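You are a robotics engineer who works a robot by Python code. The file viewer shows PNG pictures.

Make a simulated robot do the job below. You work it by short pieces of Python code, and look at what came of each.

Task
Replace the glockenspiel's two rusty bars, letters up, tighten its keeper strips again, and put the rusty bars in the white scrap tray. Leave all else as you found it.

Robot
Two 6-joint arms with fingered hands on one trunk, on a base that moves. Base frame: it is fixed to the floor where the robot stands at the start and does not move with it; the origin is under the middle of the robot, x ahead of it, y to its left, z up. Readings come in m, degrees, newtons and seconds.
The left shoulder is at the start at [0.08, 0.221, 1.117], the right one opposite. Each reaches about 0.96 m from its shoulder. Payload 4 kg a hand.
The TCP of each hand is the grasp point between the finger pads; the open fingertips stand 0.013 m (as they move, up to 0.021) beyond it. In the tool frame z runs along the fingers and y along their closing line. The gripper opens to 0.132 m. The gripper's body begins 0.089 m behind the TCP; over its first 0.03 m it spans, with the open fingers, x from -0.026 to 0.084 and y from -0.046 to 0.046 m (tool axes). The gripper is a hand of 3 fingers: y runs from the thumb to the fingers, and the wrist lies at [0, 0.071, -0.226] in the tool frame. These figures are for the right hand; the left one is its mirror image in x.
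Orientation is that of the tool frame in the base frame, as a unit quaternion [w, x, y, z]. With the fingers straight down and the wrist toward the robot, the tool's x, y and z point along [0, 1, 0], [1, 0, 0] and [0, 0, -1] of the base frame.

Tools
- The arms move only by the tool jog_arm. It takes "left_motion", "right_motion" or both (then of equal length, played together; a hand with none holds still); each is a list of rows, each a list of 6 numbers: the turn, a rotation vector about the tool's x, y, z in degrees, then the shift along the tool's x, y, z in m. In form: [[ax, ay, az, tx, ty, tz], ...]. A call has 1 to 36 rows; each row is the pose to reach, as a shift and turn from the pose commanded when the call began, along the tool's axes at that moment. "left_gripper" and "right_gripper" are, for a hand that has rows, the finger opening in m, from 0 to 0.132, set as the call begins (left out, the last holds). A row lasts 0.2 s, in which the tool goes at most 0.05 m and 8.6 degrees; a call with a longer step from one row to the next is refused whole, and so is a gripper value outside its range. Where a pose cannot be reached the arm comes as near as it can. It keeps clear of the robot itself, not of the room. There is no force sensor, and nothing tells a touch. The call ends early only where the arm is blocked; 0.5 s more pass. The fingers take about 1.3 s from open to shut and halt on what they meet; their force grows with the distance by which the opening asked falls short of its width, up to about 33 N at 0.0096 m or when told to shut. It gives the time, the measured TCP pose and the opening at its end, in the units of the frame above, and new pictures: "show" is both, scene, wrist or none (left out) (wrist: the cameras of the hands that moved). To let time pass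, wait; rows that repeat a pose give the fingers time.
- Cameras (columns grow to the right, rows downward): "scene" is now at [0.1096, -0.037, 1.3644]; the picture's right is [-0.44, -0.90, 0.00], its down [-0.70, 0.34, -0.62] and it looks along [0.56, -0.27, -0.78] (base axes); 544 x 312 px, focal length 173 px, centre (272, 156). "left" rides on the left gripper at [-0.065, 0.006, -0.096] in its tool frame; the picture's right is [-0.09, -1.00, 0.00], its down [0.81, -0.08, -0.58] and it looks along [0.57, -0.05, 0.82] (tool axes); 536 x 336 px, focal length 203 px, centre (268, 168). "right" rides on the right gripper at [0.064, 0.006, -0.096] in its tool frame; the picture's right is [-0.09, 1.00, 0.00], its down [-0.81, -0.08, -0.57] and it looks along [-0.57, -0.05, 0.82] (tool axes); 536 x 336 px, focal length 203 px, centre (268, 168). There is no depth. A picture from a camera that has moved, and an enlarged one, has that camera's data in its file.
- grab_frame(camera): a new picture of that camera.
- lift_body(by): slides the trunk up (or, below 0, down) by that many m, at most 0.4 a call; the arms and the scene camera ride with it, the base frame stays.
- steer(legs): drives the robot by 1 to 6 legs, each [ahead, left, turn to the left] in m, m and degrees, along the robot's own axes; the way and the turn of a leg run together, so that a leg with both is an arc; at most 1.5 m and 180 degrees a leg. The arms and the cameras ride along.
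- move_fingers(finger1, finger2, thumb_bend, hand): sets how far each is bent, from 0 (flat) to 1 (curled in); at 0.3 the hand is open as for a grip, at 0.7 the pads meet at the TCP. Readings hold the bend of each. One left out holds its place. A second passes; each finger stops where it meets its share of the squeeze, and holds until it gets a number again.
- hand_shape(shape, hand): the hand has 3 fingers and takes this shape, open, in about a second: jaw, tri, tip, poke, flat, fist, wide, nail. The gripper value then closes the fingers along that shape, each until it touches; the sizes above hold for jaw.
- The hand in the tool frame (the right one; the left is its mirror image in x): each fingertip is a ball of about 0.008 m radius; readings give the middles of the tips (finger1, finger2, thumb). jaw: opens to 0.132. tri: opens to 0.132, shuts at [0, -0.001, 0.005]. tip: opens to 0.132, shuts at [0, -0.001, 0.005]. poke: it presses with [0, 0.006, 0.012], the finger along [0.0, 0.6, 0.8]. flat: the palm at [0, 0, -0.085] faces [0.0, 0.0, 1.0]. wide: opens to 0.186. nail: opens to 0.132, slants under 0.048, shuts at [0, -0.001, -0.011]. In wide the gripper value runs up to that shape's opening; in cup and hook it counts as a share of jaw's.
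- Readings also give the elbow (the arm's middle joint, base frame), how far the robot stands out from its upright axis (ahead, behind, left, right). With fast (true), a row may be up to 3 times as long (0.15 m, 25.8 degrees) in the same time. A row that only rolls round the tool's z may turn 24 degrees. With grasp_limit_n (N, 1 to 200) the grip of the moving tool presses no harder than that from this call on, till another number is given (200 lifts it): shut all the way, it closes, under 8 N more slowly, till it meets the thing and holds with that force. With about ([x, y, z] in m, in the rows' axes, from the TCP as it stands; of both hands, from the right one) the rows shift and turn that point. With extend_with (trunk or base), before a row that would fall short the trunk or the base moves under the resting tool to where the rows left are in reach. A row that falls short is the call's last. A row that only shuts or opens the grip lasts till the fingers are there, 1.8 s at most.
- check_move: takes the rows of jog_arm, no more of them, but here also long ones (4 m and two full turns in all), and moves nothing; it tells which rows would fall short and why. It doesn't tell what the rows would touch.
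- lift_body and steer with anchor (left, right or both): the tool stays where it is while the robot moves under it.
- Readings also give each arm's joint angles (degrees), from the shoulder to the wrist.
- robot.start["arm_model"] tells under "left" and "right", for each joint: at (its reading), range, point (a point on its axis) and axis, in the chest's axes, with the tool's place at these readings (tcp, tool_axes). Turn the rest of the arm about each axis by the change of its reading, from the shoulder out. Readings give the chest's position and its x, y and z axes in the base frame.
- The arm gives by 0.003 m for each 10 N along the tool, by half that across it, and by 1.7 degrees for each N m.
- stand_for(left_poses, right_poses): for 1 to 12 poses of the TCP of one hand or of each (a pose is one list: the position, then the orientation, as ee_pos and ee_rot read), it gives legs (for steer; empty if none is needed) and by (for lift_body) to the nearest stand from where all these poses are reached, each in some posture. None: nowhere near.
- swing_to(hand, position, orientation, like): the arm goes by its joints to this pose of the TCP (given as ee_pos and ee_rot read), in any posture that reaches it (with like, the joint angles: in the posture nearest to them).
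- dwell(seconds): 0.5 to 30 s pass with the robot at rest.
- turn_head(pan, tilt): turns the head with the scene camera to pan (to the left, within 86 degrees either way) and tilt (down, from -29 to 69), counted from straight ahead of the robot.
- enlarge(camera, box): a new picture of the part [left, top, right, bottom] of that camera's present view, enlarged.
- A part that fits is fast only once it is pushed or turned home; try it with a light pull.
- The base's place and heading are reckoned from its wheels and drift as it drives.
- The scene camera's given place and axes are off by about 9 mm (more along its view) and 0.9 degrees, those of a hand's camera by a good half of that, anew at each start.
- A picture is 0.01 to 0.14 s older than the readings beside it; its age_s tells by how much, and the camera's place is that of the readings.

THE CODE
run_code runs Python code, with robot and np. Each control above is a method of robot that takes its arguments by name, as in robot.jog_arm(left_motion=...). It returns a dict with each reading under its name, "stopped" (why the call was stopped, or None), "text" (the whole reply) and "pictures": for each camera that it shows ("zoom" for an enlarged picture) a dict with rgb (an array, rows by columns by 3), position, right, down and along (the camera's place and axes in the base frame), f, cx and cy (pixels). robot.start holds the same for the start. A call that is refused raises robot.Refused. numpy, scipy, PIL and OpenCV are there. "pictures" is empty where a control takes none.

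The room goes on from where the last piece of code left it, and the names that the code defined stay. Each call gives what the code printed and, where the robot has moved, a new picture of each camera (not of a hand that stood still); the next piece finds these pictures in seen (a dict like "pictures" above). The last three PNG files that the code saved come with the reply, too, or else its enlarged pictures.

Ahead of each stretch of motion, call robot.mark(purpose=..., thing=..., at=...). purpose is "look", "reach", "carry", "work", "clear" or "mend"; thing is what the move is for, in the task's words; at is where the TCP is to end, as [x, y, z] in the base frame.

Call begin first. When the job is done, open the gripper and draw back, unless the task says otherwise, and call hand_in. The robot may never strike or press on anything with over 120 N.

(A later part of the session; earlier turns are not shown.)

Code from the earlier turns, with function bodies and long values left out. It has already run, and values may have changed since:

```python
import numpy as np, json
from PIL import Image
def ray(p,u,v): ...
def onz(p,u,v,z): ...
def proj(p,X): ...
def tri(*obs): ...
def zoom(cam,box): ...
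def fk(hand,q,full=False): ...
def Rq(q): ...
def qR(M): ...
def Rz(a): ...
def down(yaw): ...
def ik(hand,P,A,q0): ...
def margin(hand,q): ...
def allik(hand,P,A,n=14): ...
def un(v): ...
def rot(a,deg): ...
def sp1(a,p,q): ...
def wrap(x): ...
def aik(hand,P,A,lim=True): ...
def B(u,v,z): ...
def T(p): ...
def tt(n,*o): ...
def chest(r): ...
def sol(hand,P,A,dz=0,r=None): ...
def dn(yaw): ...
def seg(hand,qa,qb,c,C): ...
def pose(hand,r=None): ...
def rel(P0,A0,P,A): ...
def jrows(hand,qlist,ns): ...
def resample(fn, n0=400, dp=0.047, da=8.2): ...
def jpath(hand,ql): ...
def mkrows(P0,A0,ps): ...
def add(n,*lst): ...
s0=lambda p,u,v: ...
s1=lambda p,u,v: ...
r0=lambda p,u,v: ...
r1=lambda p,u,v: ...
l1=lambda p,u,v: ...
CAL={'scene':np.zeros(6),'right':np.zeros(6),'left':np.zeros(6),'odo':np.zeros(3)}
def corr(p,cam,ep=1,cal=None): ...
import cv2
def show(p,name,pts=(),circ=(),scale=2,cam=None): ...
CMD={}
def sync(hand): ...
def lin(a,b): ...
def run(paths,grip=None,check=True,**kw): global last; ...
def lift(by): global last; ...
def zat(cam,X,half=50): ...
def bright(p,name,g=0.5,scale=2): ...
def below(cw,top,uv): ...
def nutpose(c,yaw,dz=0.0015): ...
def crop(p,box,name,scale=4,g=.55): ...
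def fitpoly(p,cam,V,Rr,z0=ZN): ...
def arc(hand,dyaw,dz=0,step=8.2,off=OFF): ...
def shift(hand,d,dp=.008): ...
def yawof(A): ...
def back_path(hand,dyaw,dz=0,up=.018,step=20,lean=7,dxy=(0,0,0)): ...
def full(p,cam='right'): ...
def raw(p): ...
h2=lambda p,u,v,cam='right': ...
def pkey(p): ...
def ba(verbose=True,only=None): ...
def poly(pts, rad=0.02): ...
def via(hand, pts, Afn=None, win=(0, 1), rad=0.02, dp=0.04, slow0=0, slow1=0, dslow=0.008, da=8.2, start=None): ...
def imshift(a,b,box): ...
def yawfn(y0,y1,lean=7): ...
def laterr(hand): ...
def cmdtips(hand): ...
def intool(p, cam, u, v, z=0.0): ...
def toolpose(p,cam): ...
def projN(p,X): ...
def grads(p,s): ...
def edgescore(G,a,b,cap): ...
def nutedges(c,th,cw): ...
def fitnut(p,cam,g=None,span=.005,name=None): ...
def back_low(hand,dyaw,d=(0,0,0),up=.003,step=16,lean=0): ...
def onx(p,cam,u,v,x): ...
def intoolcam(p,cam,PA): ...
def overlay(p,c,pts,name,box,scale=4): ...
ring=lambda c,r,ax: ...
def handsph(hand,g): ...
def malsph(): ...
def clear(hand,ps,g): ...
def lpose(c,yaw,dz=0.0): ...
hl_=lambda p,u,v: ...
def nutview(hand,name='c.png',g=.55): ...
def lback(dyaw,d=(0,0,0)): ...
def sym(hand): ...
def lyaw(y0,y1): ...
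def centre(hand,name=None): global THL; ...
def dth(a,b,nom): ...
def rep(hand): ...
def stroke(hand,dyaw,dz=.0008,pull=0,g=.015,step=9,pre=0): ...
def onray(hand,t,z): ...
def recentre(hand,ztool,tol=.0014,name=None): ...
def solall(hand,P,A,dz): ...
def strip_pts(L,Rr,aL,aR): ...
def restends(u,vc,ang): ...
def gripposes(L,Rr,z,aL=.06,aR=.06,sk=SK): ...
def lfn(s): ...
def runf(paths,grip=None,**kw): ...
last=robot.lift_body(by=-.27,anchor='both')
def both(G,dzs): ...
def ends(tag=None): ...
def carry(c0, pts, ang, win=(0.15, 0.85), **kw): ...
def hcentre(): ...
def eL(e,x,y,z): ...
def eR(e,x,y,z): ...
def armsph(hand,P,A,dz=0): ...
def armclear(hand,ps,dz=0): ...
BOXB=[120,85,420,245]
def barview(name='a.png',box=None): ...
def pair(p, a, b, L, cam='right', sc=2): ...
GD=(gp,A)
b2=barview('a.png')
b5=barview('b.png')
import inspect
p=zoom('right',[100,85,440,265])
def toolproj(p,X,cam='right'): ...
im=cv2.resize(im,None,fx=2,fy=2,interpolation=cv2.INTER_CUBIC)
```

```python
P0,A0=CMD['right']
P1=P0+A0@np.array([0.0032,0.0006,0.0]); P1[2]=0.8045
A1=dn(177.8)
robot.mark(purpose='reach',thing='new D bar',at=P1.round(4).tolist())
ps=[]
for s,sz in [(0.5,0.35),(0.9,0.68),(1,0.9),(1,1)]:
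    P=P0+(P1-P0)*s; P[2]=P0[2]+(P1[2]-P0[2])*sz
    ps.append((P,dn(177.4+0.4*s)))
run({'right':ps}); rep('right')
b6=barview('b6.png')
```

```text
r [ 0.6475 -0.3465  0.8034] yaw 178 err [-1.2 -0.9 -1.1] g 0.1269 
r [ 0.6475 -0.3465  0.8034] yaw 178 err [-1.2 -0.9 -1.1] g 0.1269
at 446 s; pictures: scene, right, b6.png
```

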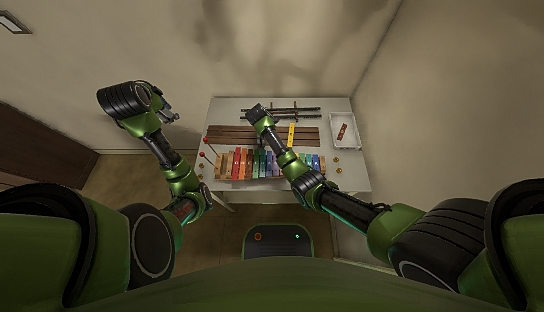

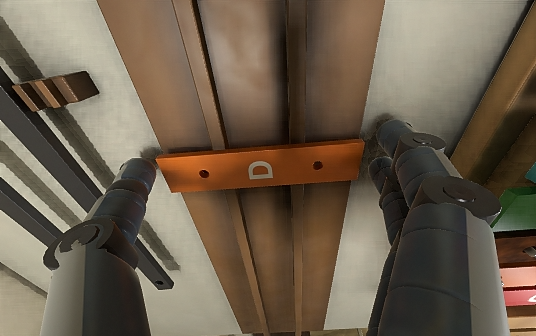

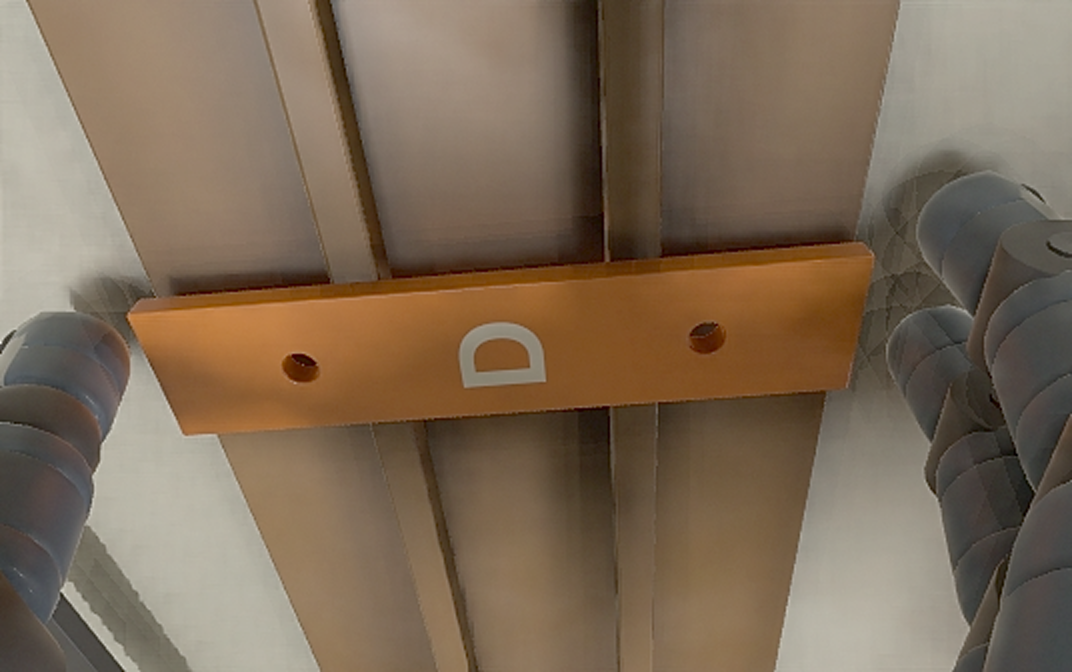

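```python
print(pair(b6,(300.5,367),(707.5,337),.0649))
for a in [(128,314),(186,435),(874,256),(849,387)]:
    print([intool(b6,'right',a[0]/2,a[1]/2,z) for z in (0.001,0.0025)])
print(last['right_bend'],last['right_fingertips'])
```

```text
(array([-0.001 , -0.0338,  0.0012]), array([-0.001 ,  0.0311,  0.0012]))
[array([ 0.0113, -0.0573,  0.001 ]), array([ 0.0105, -0.0583,  0.0025])]
[array([-0.0132, -0.0571,  0.001 ]), array([-0.0144, -0.0582,  0.0025])]
[array([0.0113, 0.0543, 0.001 ]), array([0.0104, 0.0551, 0.0025])]
[array([-0.0128,  0.0546,  0.001 ]), array([-0.014 ,  0.0553,  0.0025])]
[0.32, 0.32, 0.32] [[0.0117, 0.0713, 0.0052], [-0.0126, 0.0704, 0.0058], [-0.0004, -0.0711, 0.0042]]
at 446 s; pictures: none, as the robot has not moved
```

```python
P0,A0=CMD['right']
P1=P0+A0@np.array([-0.0006,-0.0012,-0.0006])
run({'right':[(P1,A0)]},{'right':0.120},grasp_limit_n=12)
last=robot.move_fingers(finger1=0.395,finger2=0.395,thumb_bend=0.395,hand='right')
print(last['text'][:300]); print(last['right_bend'],last['right_fingertips'],last['right_grip_width'])
b7=barview('b7.png')
```

```text
r [ 0.6498 -0.3443  0.8053] yaw 178 err [-0.1  0.8  0.2] g 0.1218 
time: 448.4
left_ee_pos: [0.5568, 0.0689, 1.0818]
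left_ee_rot: [-0.1, 0.892, -0.418, 0.143]
left_grip_width: 0.0269
left_shape: jaw
left_bend: [0.62, 0.63, 0.62]
left_fingertips: [[-0.0127, 0.0222, 0.0058], [0.0119, 0.02, 0.0048], [0.0, -0.0226, 0.0042]]
left_joint angles: [22.7, 20.7, 0.0, 134.5, 0
[0.36, 0.36, 0.39] [[0.012, 0.0639, 0.0055], [-0.0124, 0.0653, 0.0037], [0.0003, -0.061, 0.0044]] 0.1105
at 448 s; pictures: scene, right, b7.png
```

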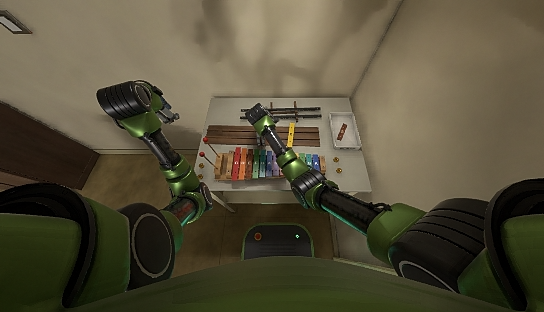

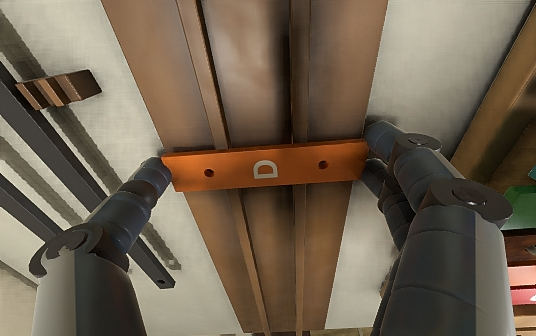

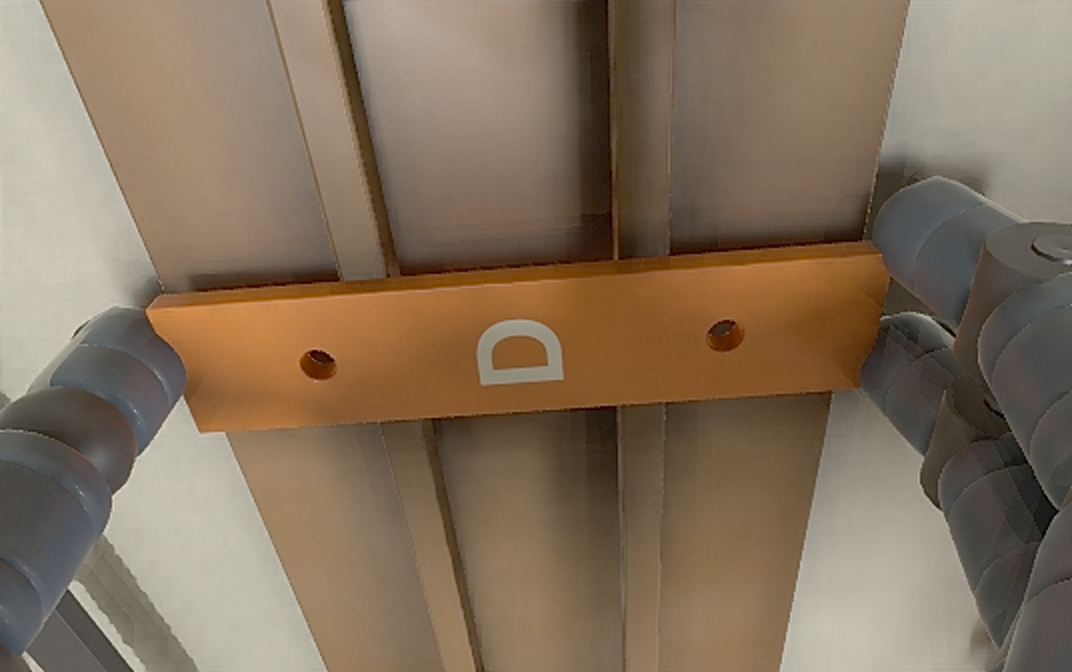

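```python
print(pair(b7,(318,364),(725,335),.0649))
robot.mark(purpose='carry',thing='new D bar',at=B(0.4625,-0.478,0.8355).round(4).tolist())
P0,A0=CMD['right']
run({'right':[(P0+[0,0,d],A0) for d in (0.004,0.012,0.024)]})
print(last['right_bend'],last['right_fingertips'],last['right_grip_width'])
b8=barview('b8.png')
```

```text
(array([-0.0009, -0.031 ,  0.0016]), array([-0.0011,  0.0339,  0.0016]))
r [ 0.6484 -0.3449  0.8272] yaw 178 err [-1.5  0.2 -1.9] g 0.1105 
[0.36, 0.36, 0.39] [[0.012, 0.0639, 0.0055], [-0.0121, 0.0647, 0.0054], [0.0003, -0.061, 0.0044]] 0.1105
at 450 s; pictures: scene, right, b8.png
```

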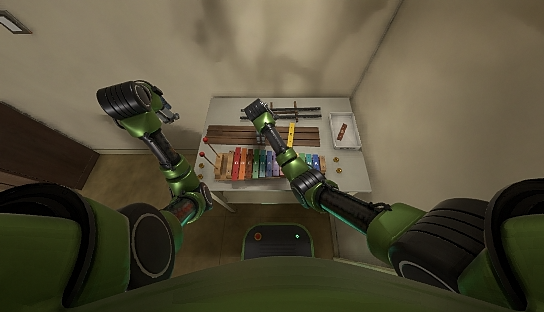

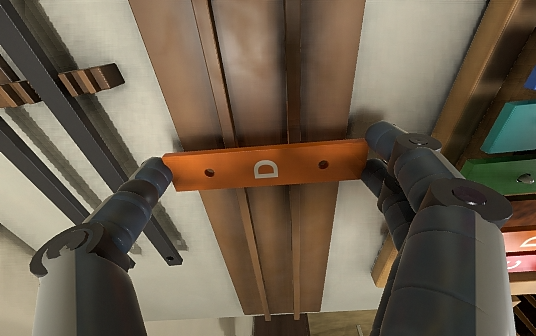

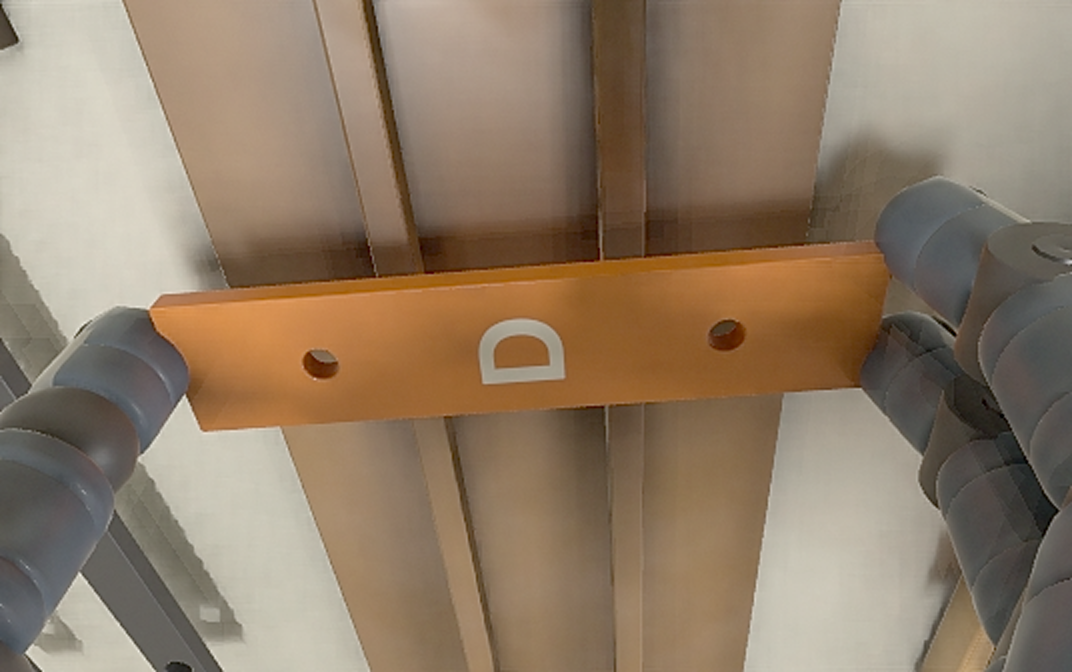

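```python
P0,A0=CMD['right']
Pe=B(0.4643,-0.479,0.873)
t0=T(P0)
pts=[B(t0[0]-0.01,t0[1]-0.005,0.878),B(0.50,-0.455,0.884),Pe]
ps=via('right',pts,Afn=lambda s:dn(177.8+0.9*s),rad=0.03,dp=0.03,slow1=0.012)
print(len(ps),[T(p).round(3) for p,a in ps])
run({'right':ps})
print(last['right_bend'],last['right_fingertips'],last['right_grip_width'])
b9=barview('b9.png')
```

```text
11 [array([ 0.644, -0.348,  0.857]), array([ 0.629, -0.359,  0.877]), array([ 0.606, -0.376,  0.879]), array([ 0.583, -0.393,  0.88 ]), array([ 0.56 , -0.41 ,  0.881]), array([ 0.537, -0.427,  0.882]), array([ 0.515, -0.444,  0.883]), array([ 0.492, -0.461,  0.881]), array([ 0.477, -0.47 ,  0.877]), array([ 0.47 , -0.475,  0.875]), array([ 0.464, -0.479,  0.873])]
r [ 0.4661 -0.4777  0.873 ] yaw 179 err [1.8 1.3 0. ] g 0.1104 
[0.36, 0.36, 0.39] [[0.012, 0.0639, 0.0055], [-0.0121, 0.0647, 0.0054], [0.0003, -0.061, 0.0044]] 0.1104
at 452 s; pictures: scene, right, b9.png
```

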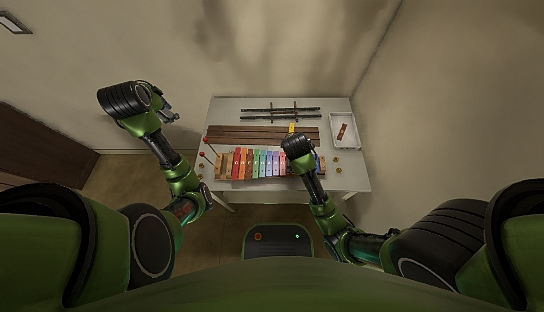

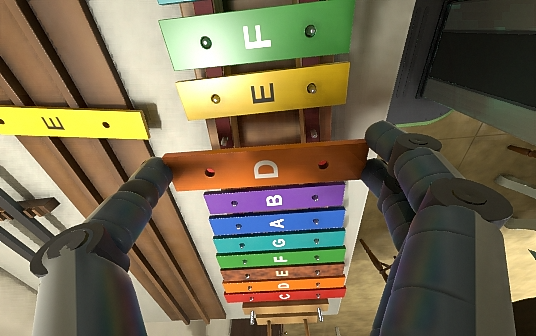

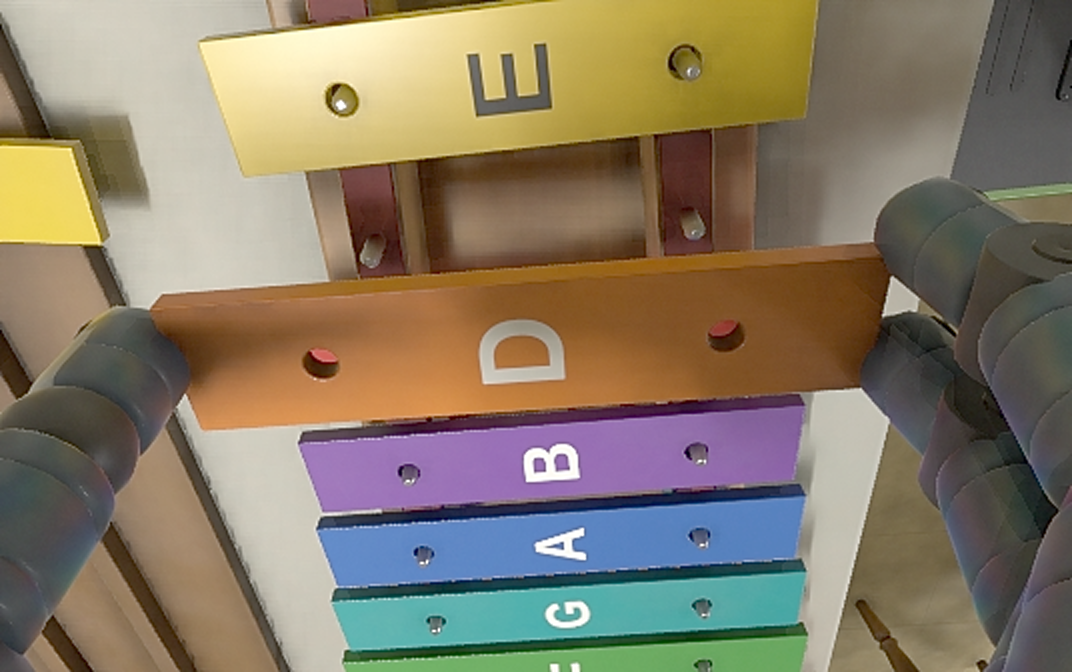

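```python
def crop(cam,box,name,g=.6):
    p=zoom(cam,box); bright(p,name,g); return p
z1=crop('right',[200,128,245,182],'z1.png'); z2=crop('right',[295,120,340,174],'z2.png')
print(z1['rgb'].shape)
```

```text
(336, 536, 3)
at 452 s; pictures: z1.png, z2.png
```

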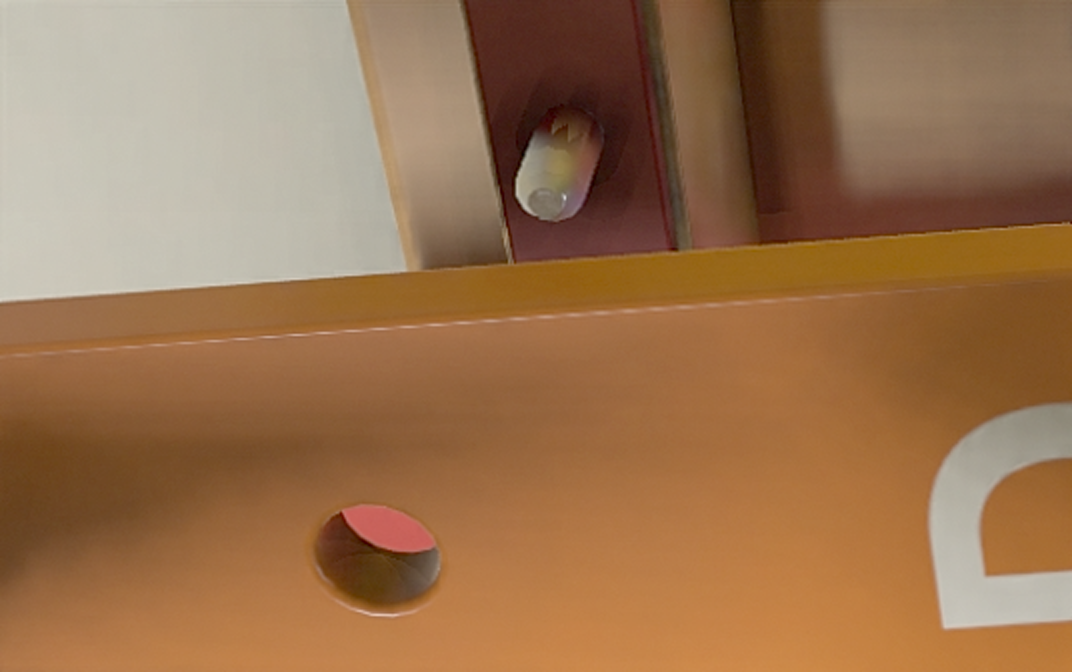

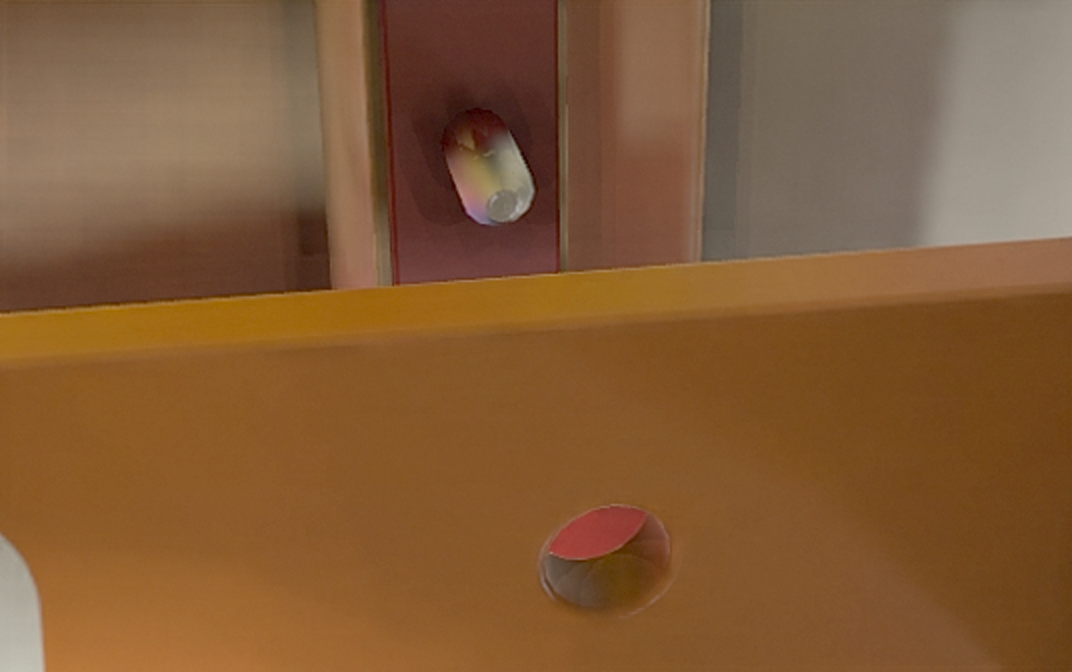

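```python
from scipy.optimize import brentq
def pair2(p1,a,p2,b,L,cam='right'):
    f=lambda z:np.linalg.norm(intool(p1,cam,(a[0]-.5)/2,(a[1]-.5)/2,z)-intool(p2,cam,(b[0]-.5)/2,(b[1]-.5)/2,z))-L
    z=brentq(f,-0.05,0.2); return intool(p1,cam,(a[0]-.5)/2,(a[1]-.5)/2,z),intool(p2,cam,(b[0]-.5)/2,(b[1]-.5)/2,z)
np.set_printoptions(precision=5,suppress=True)
h=pair2(z1,(378,559),z2,(607,560),.0649); q=pair2(z1,(546,203),z2,(501,206),.0649)
print(h,q); print((q[0]-h[0])*1000,(q[1]-h[1])*1000)
```

```text
(array([-0.00124, -0.03079,  0.002  ]), array([-0.00155,  0.03411,  0.002  ])) (array([-0.00091, -0.02909,  0.03631]), array([-0.00061,  0.03581,  0.03631]))
[ 0.33239  1.69257 34.31785] [ 0.94338  1.69257 34.31785]
at 452 s; pictures: none, as the robot has not moved
```

```python
BE=[160,60,380,150]
e_a=crop('right',[195,80,245,120],'z1.png'); e_b=crop('right',[290,70,340,110],'z2.png')
P0,A0=CMD['right']
P1=P0+A0@np.array([0.0006,0.0017,0.0265]); A1=dn(179.2)
ps=[]
for s,sz in [(0.6,0.35),(1,0.7),(1,0.92),(1,1)]:
    P=P0+(P1-P0)*s; P[2]=P0[2]+(P1[2]-P0[2])*sz
    ps.append((P,dn(178.7+0.5*s)))
run({'right':ps})
b10=barview('b10.png')
```

```text
r [ 0.46363 -0.47807  0.8461 ] yaw 179 err [ 1.   1.5 -0.4] g 0.1104
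at 453 s; pictures: scene, right, z1.png, z2.png, b10.png
```

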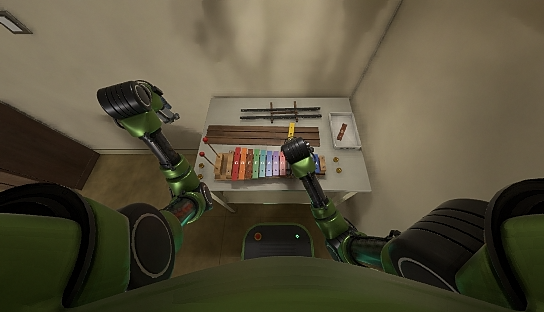

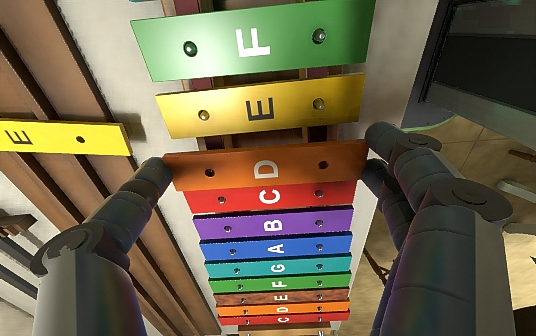

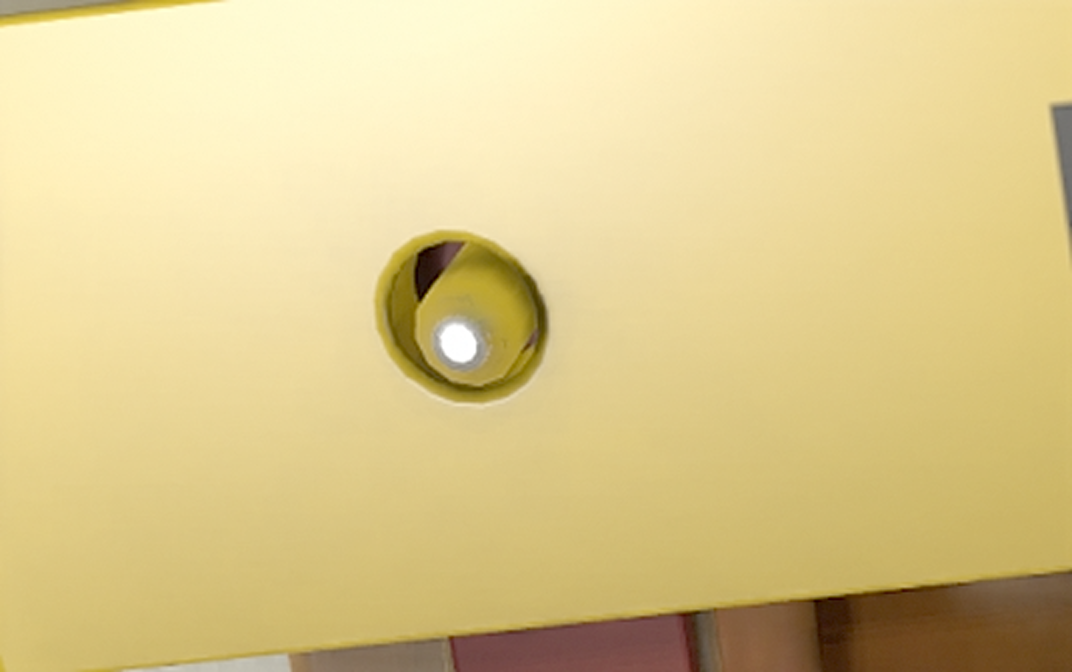

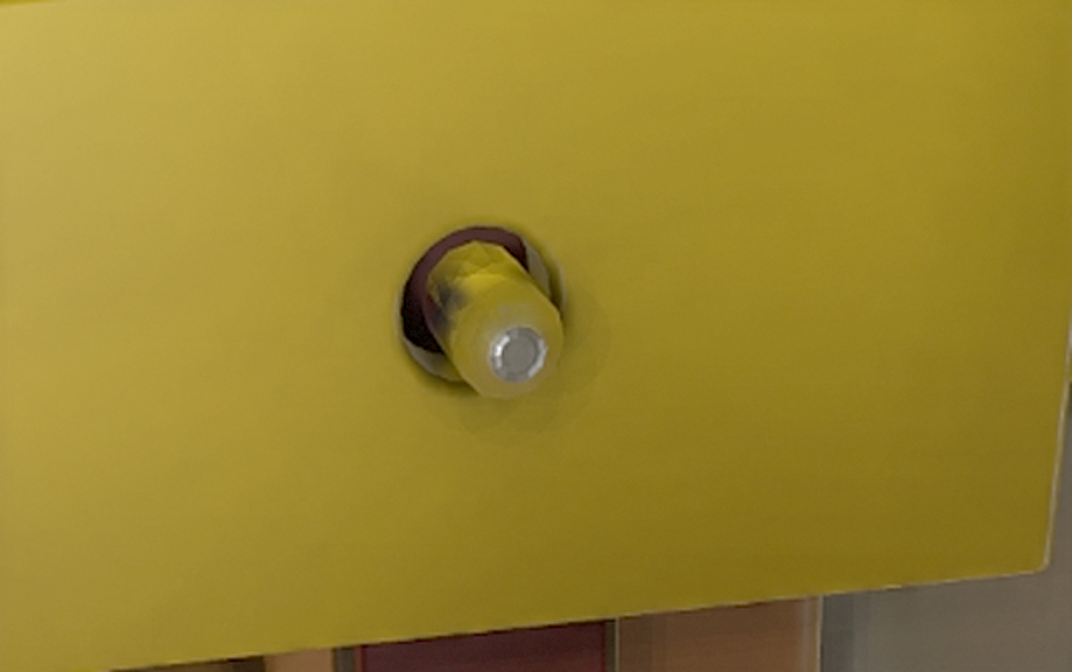

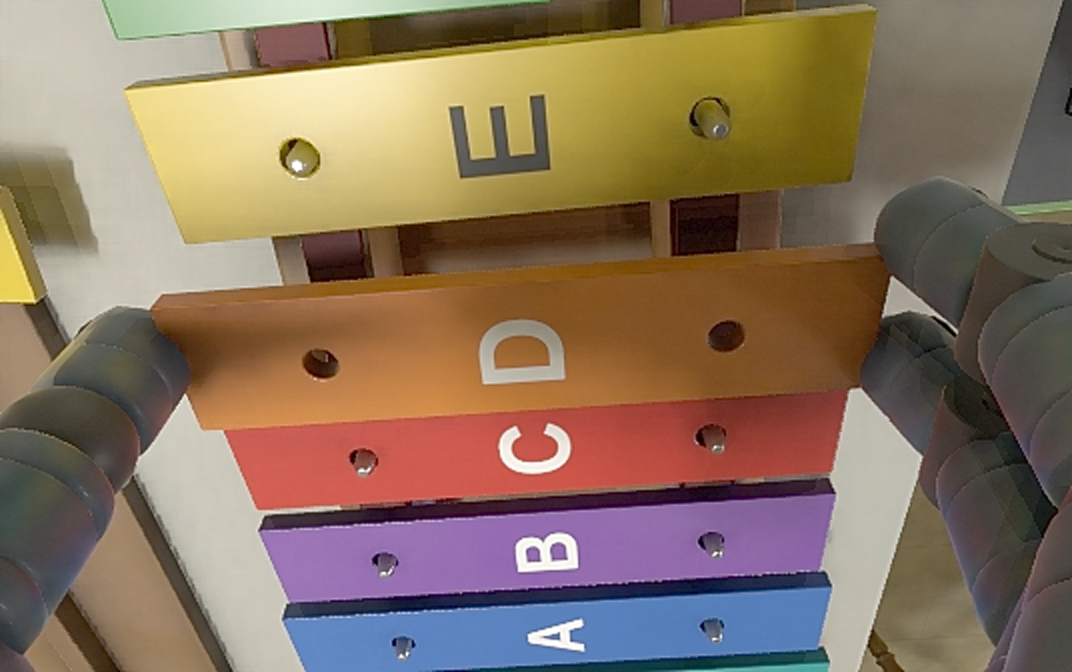

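```python
f_a=crop('right',[180,96,230,136],'z1.png'); f_b=crop('right',[295,85,345,125],'z2.png')
z3=crop('right',[185,150,235,190],'z3.png')
```

```text
at 453 s; pictures: z1.png, z2.png, z3.png
```

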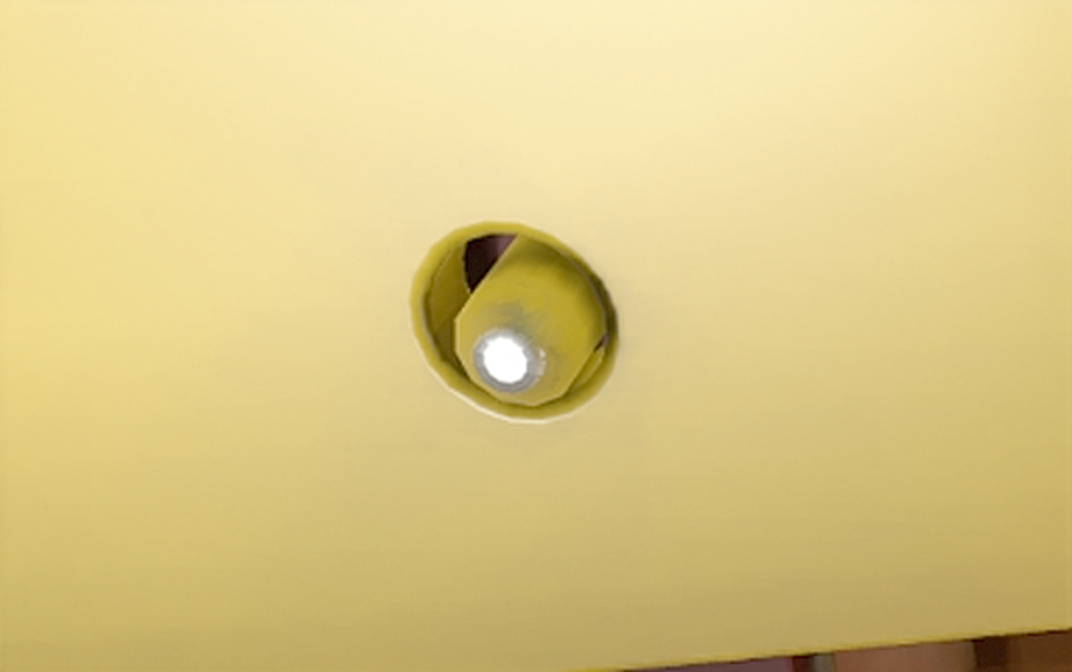

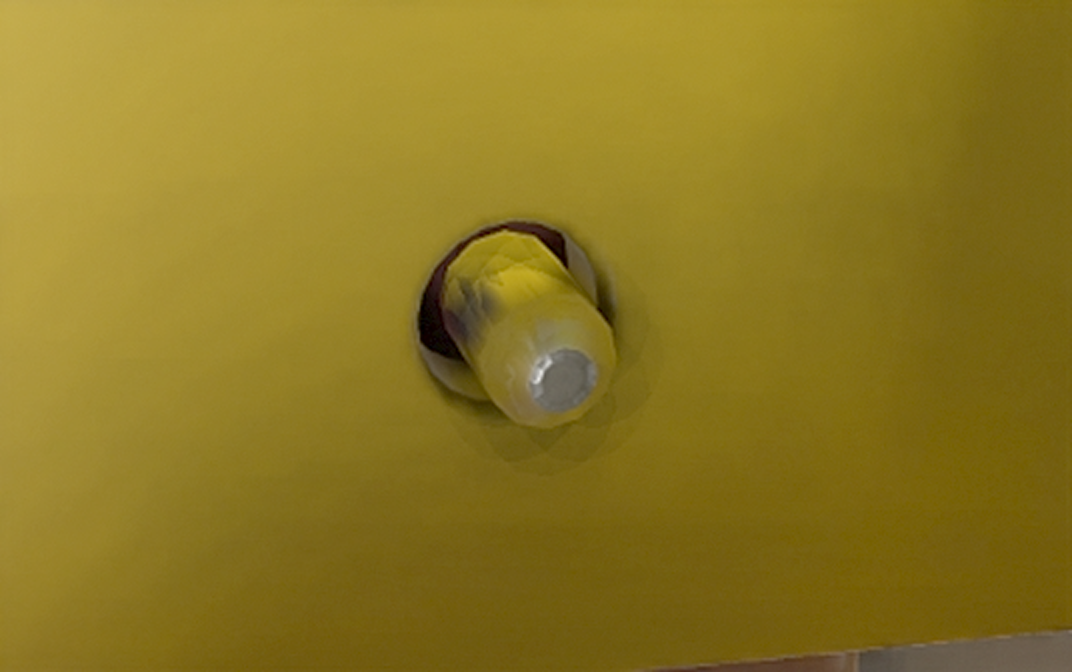

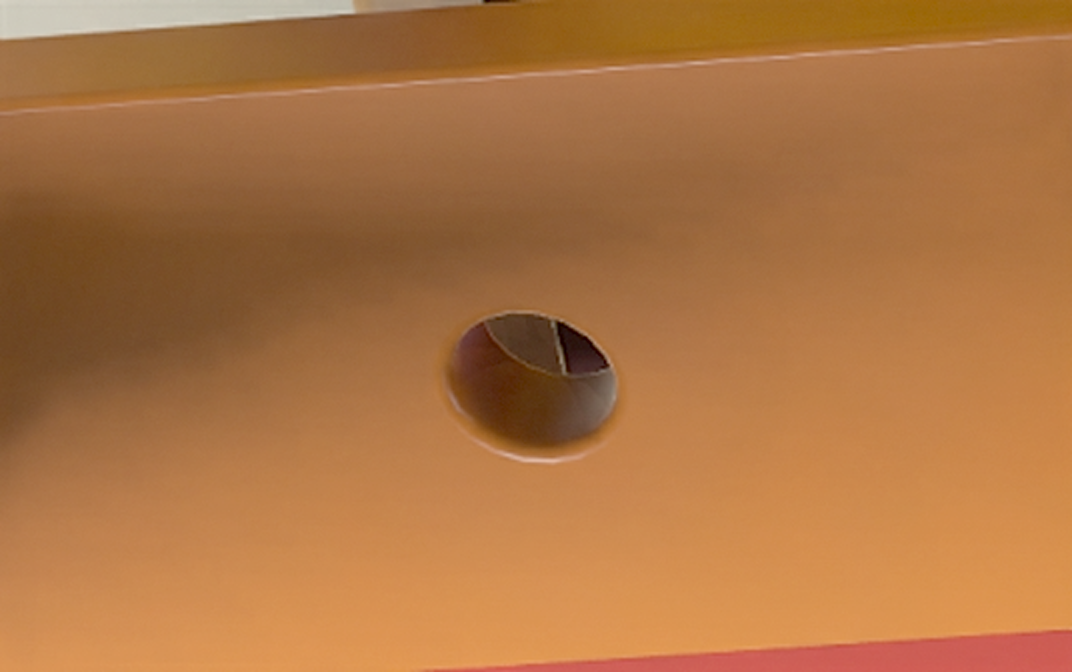

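```python
it=lambda p,a,z,cam='right':intool(p,cam,(a[0]-.5)/2,(a[1]-.5)/2,z)
E0=(it(e_a,(459,343),q[0][2]),it(e_b,(517,353),q[0][2])); L=np.linalg.norm(E0[0]-E0[1]); print(E0,L)
E1=pair2(f_a,(505,360),f_b,(563,380),L); print(E1)
def xfer(E0,E1,X):
    a=np.arctan2(*(E1[1]-E1[0])[[1,0]])-np.arctan2(*(E0[1]-E0[0])[[1,0]])
    R=np.array([[np.cos(a),-np.sin(a),0],[np.sin(a),np.cos(a),0],[0,0,1]])
    return [(E1[0]+E1[1])/2+R@(x-(E0[0]+E0[1])/2) for x in X]
q1=xfer(E0,E1,q); print(q1,(q1[0]-h[0])*1000,(q1[1]-h[1])*1000)
print(it(z3,(534,386),h[0][2]))
```

```text
(array([ 0.03006, -0.02744,  0.03631]), array([0.03029, 0.03406, 0.03631])) 0.06150628208525637
(array([ 0.02903, -0.02843,  0.00956]), array([0.02873, 0.03307, 0.00956]))
[array([-0.00193, -0.03035,  0.00956]), array([-0.00218,  0.03455,  0.00956])] [-0.68677  0.43383  7.56833] [-0.63288  0.43406  7.56833]
[-0.00129 -0.03075  0.002  ]
at 453 s; pictures: none, as the robot has not moved
```

```python
P0,A0=CMD['right']
ps=[(P0+A0@np.array([-0.0006,0.0004,d]),A0) for d in (0.001,0.004,0.007,0.0095,0.0106)]
run({'right':ps})
print(last['right_bend'],last['right_fingertips'],last['right_grip_width'])
b11=barview('b11.png')
```

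```text
r [ 0.46245 -0.47786  0.8361 ] yaw 179 err [0.3 1.1 0.2] g 0.1104 
[0.36, 0.36, 0.39] [[0.012, 0.0639, 0.0055], [-0.0121, 0.0647, 0.0054], [0.0003, -0.061, 0.0044]] 0.1104
at 455 s; pictures: scene, right, b11.png
```

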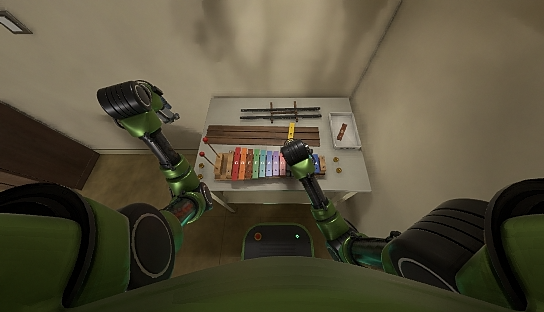

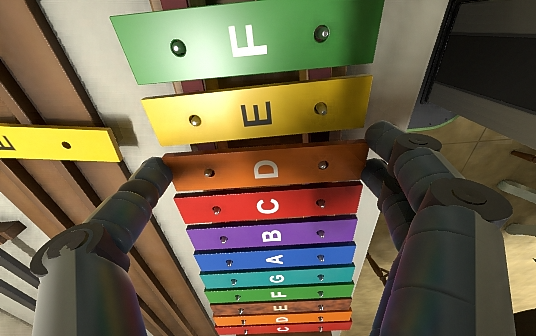

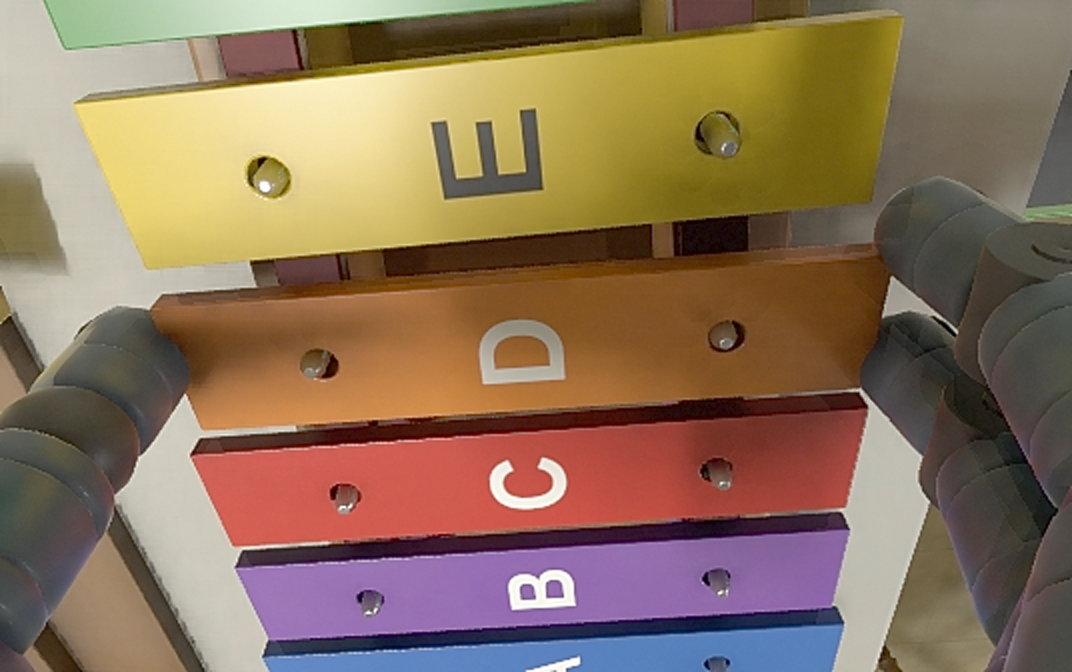

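```python
robot.mark(purpose='clear',thing='new D bar',at=CMD['right'][0].round(4).tolist())
last=robot.hand_shape(shape='wide',hand='right')
print(last['right_bend'],last['right_fingertips'],last['right_grip_width'],last['right_shape'])
b12=barview('b12.png')
```

```text
[0.03, 0.03, 0.14] [[0.0119, 0.1008, -0.0104], [-0.0112, 0.1013, -0.0106], [0.0, -0.1024, -0.0141]] 0.1858 wide
at 455 s; pictures: scene, right, b12.png
```

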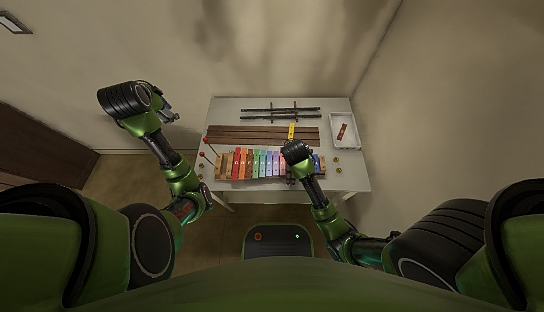

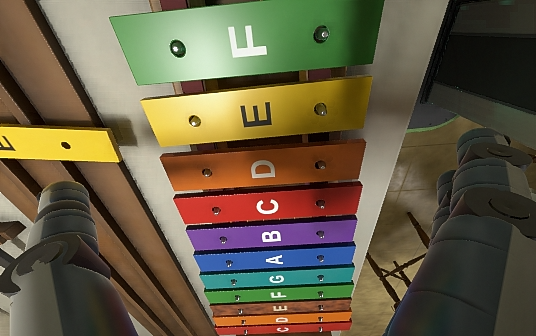

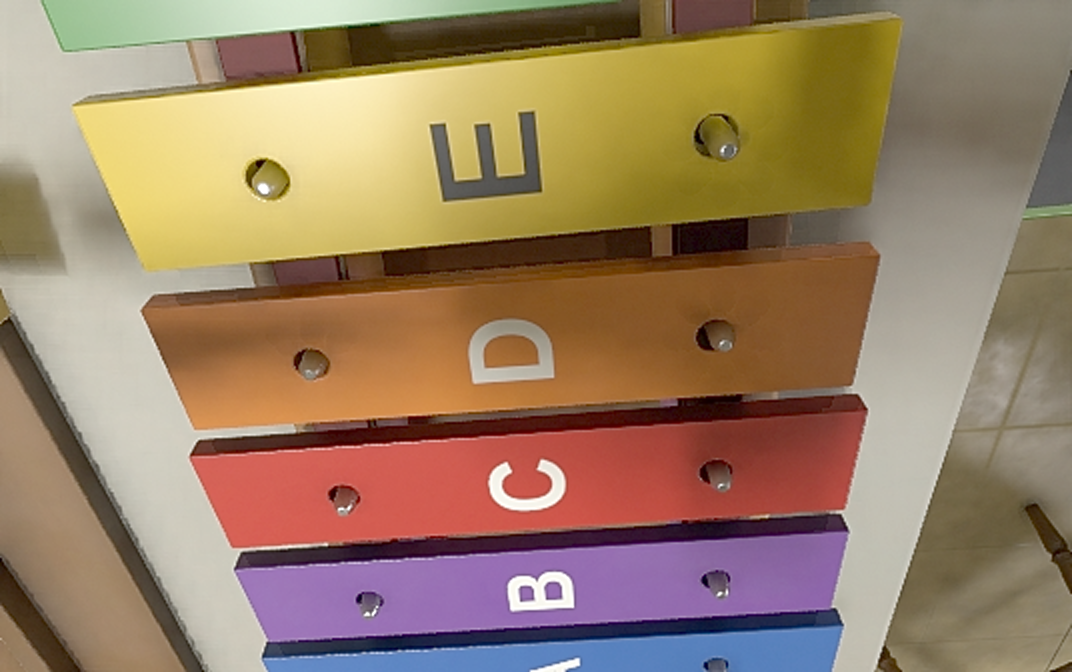

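```python
Pe=B(0.4656,-0.291,0.853)
robot.mark(purpose='reach',thing='rusty E bar',at=B(0.4656,-0.291,0.831).round(4).tolist())
t0=T(CMD['right'][0])
pts=[B(t0[0],t0[1]+0.012,0.862),B(0.4656,-0.31,0.864),Pe]
ps=via('right',pts,Afn=lambda s:dn(179.2-0.4*s),rad=0.02,dp=0.04,slow1=0.01)
print(len(ps),[T(p).round(3) for p,a in ps])
run({'right':ps},{'right':0.167})
print(last['right_bend'],last['right_fingertips'],last['right_grip_width'],last['right_shape'])
BOXE=[90,75,450,255]
c0=barview('c0.png',BOXE)
```

```text
7 [array([ 0.463, -0.453,  0.862]), array([ 0.463, -0.413,  0.863]), array([ 0.464, -0.373,  0.863]), array([ 0.465, -0.333,  0.864]), array([ 0.466, -0.307,  0.862]), array([ 0.466, -0.298,  0.857]), array([ 0.466, -0.291,  0.853])]
r [ 0.46572 -0.29059  0.8533 ] yaw 179 err [0.1 0.4 0.3] g 0.1665 
[0.14, 0.14, 0.31] [[0.012, 0.0914, -0.0059], [-0.0122, 0.0905, -0.0058], [-0.0002, -0.092, -0.0075]] 0.1665 wide
at 457 s; pictures: scene, right, c0.png
```

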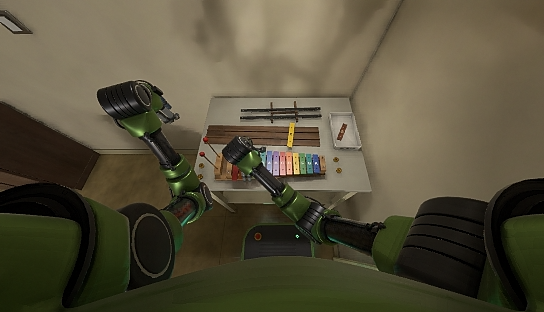

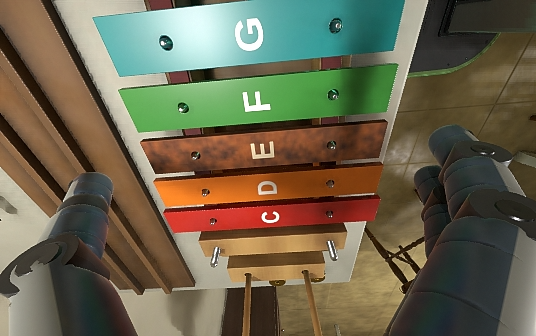

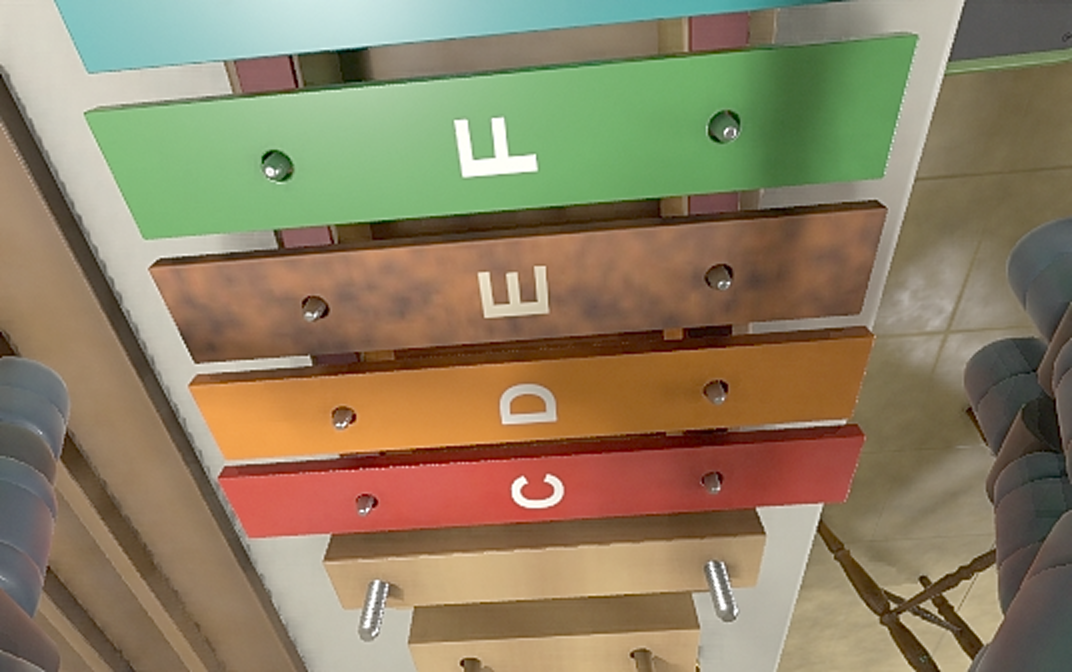

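```python
hh=pair2(c0,(315,307),c0,(719.5,276),.0866); print(hh)
for z in (hh[0][2],0.853-0.8335):
  print([it(c0,a,z) for a in [(150,267),(193,362),(886,208),(863,314),(190,384),(874,335)]])
```

```text
(array([ 0.00139, -0.0436 ,  0.01956]), array([0.00121, 0.043  , 0.01956]))
[array([ 0.01387, -0.07489,  0.01956]), array([-0.01049, -0.07581,  0.01956]), array([0.01344, 0.07415, 0.01956]), array([-0.01102,  0.07504,  0.01956]), array([-0.01664, -0.0791 ,  0.01956]), array([-0.01686,  0.0787 ,  0.01956])]
[array([ 0.0139 , -0.07485,  0.0195 ]), array([-0.01045, -0.07577,  0.0195 ]), array([0.01347, 0.07412, 0.0195 ]), array([-0.01098,  0.075  ,  0.0195 ]), array([-0.01659, -0.07906,  0.0195 ]), array([-0.01682,  0.07867,  0.0195 ])]
at 457 s; pictures: none, as the robot has not moved
```

```python
P0,A0=CMD['right']
P1=P0+A0@np.array([0.0024,-0.0003,0.0]); P1[2]=0.8292
ps=[]
for s,sz in [(0.7,0.4),(1,0.75),(1,0.93),(1,1)]:
    P=P0+(P1-P0)*s; P[2]=P0[2]+(P1[2]-P0[2])*sz
    ps.append((P,A0))
run({'right':ps},{'right':0.160})
print(last['right_bend'],last['right_fingertips'],last['right_grip_width'],last['right_shape'])
BOXE=[50,70,470,270]
c1=barview('c1.png',BOXE)
```

```text
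r [ 0.4657 -0.2918  0.8299] yaw 179 err [-0.1  1.6  0.7] g 0.1603 
[0.17, 0.17, 0.31] [[0.0123, 0.0875, -0.0025], [-0.0122, 0.0875, -0.0033], [-0.0001, -0.0889, -0.0044]] 0.1603 wide
at 459 s; pictures: scene, right, c1.png
```

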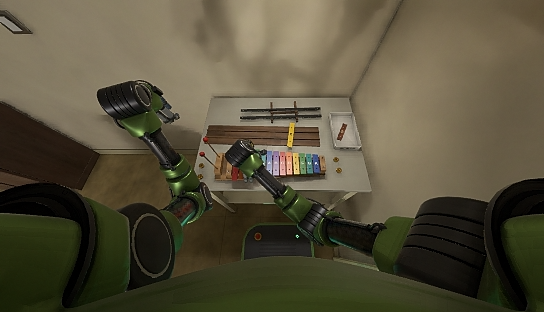

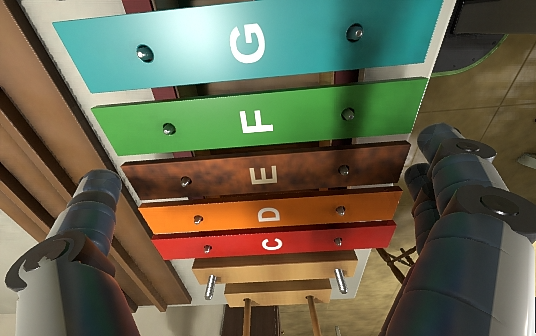

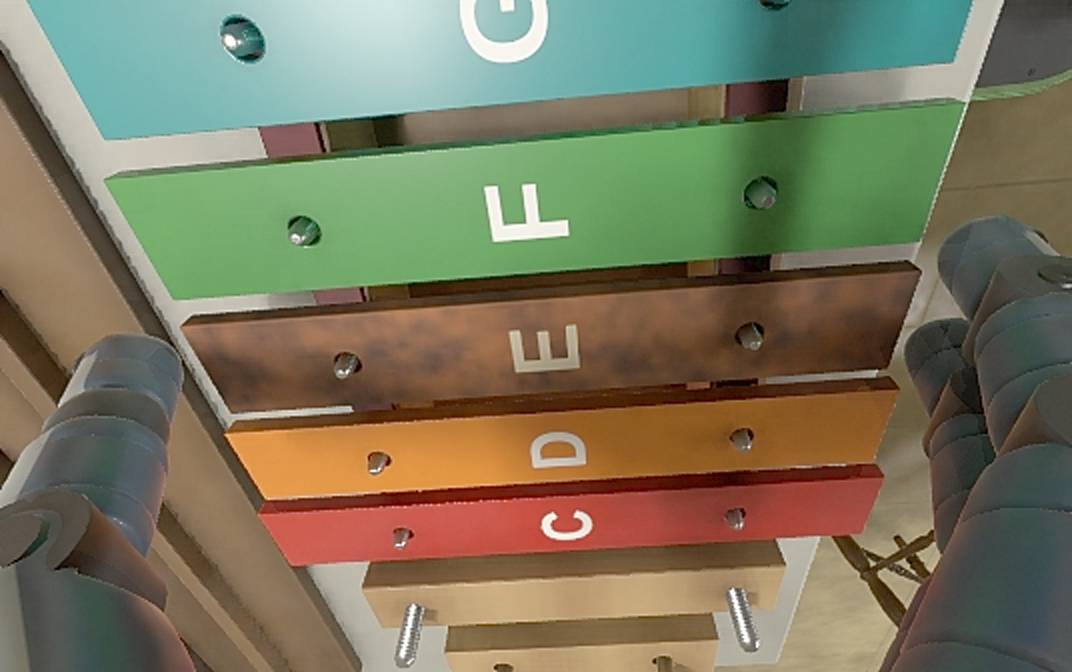

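```python
hh=pair2(c1,(347,364.5),c1,(750,335),.0866); print(hh)
print([it(c1,a,hh[0][2]) for a in [(181,324),(232,413),(921,271),(890,367),(225,433),(898,388)]])
```

```text
(array([-0.00139, -0.04298, -0.00402]), array([-0.00129,  0.04362, -0.00402]))
[array([ 0.01202, -0.07373, -0.00402]), array([-0.013  , -0.07427, -0.00402]), array([ 0.01105,  0.07473, -0.00402]), array([-0.0127 ,  0.07522, -0.00402]), array([-0.01916, -0.07883, -0.00402]), array([-0.01906,  0.07867, -0.00402])]
at 459 s; pictures: none, as the robot has not moved
```

```python
P0,A0=CMD['right']
run({'right':[(P0+[0,0,0.0004],A0)]*2},{'right':0.146},grasp_limit_n=10)
print(last['right_bend'],last['right_fingertips'],last['right_grip_width'],last['right_shape'])
c2=barview('c2.png',BOXE)
```

```text
r [ 0.46496 -0.29258  0.8295 ] yaw 179 err [-0.9  0.8 -0.1] g 0.1473 
[0.22, 0.22, 0.3] [[0.0116, 0.082, 0.0001], [-0.0122, 0.0833, 0.0005], [-0.0003, -0.0841, -0.0002]] 0.1473 wide
at 460 s; pictures: scene, right, c2.png
```

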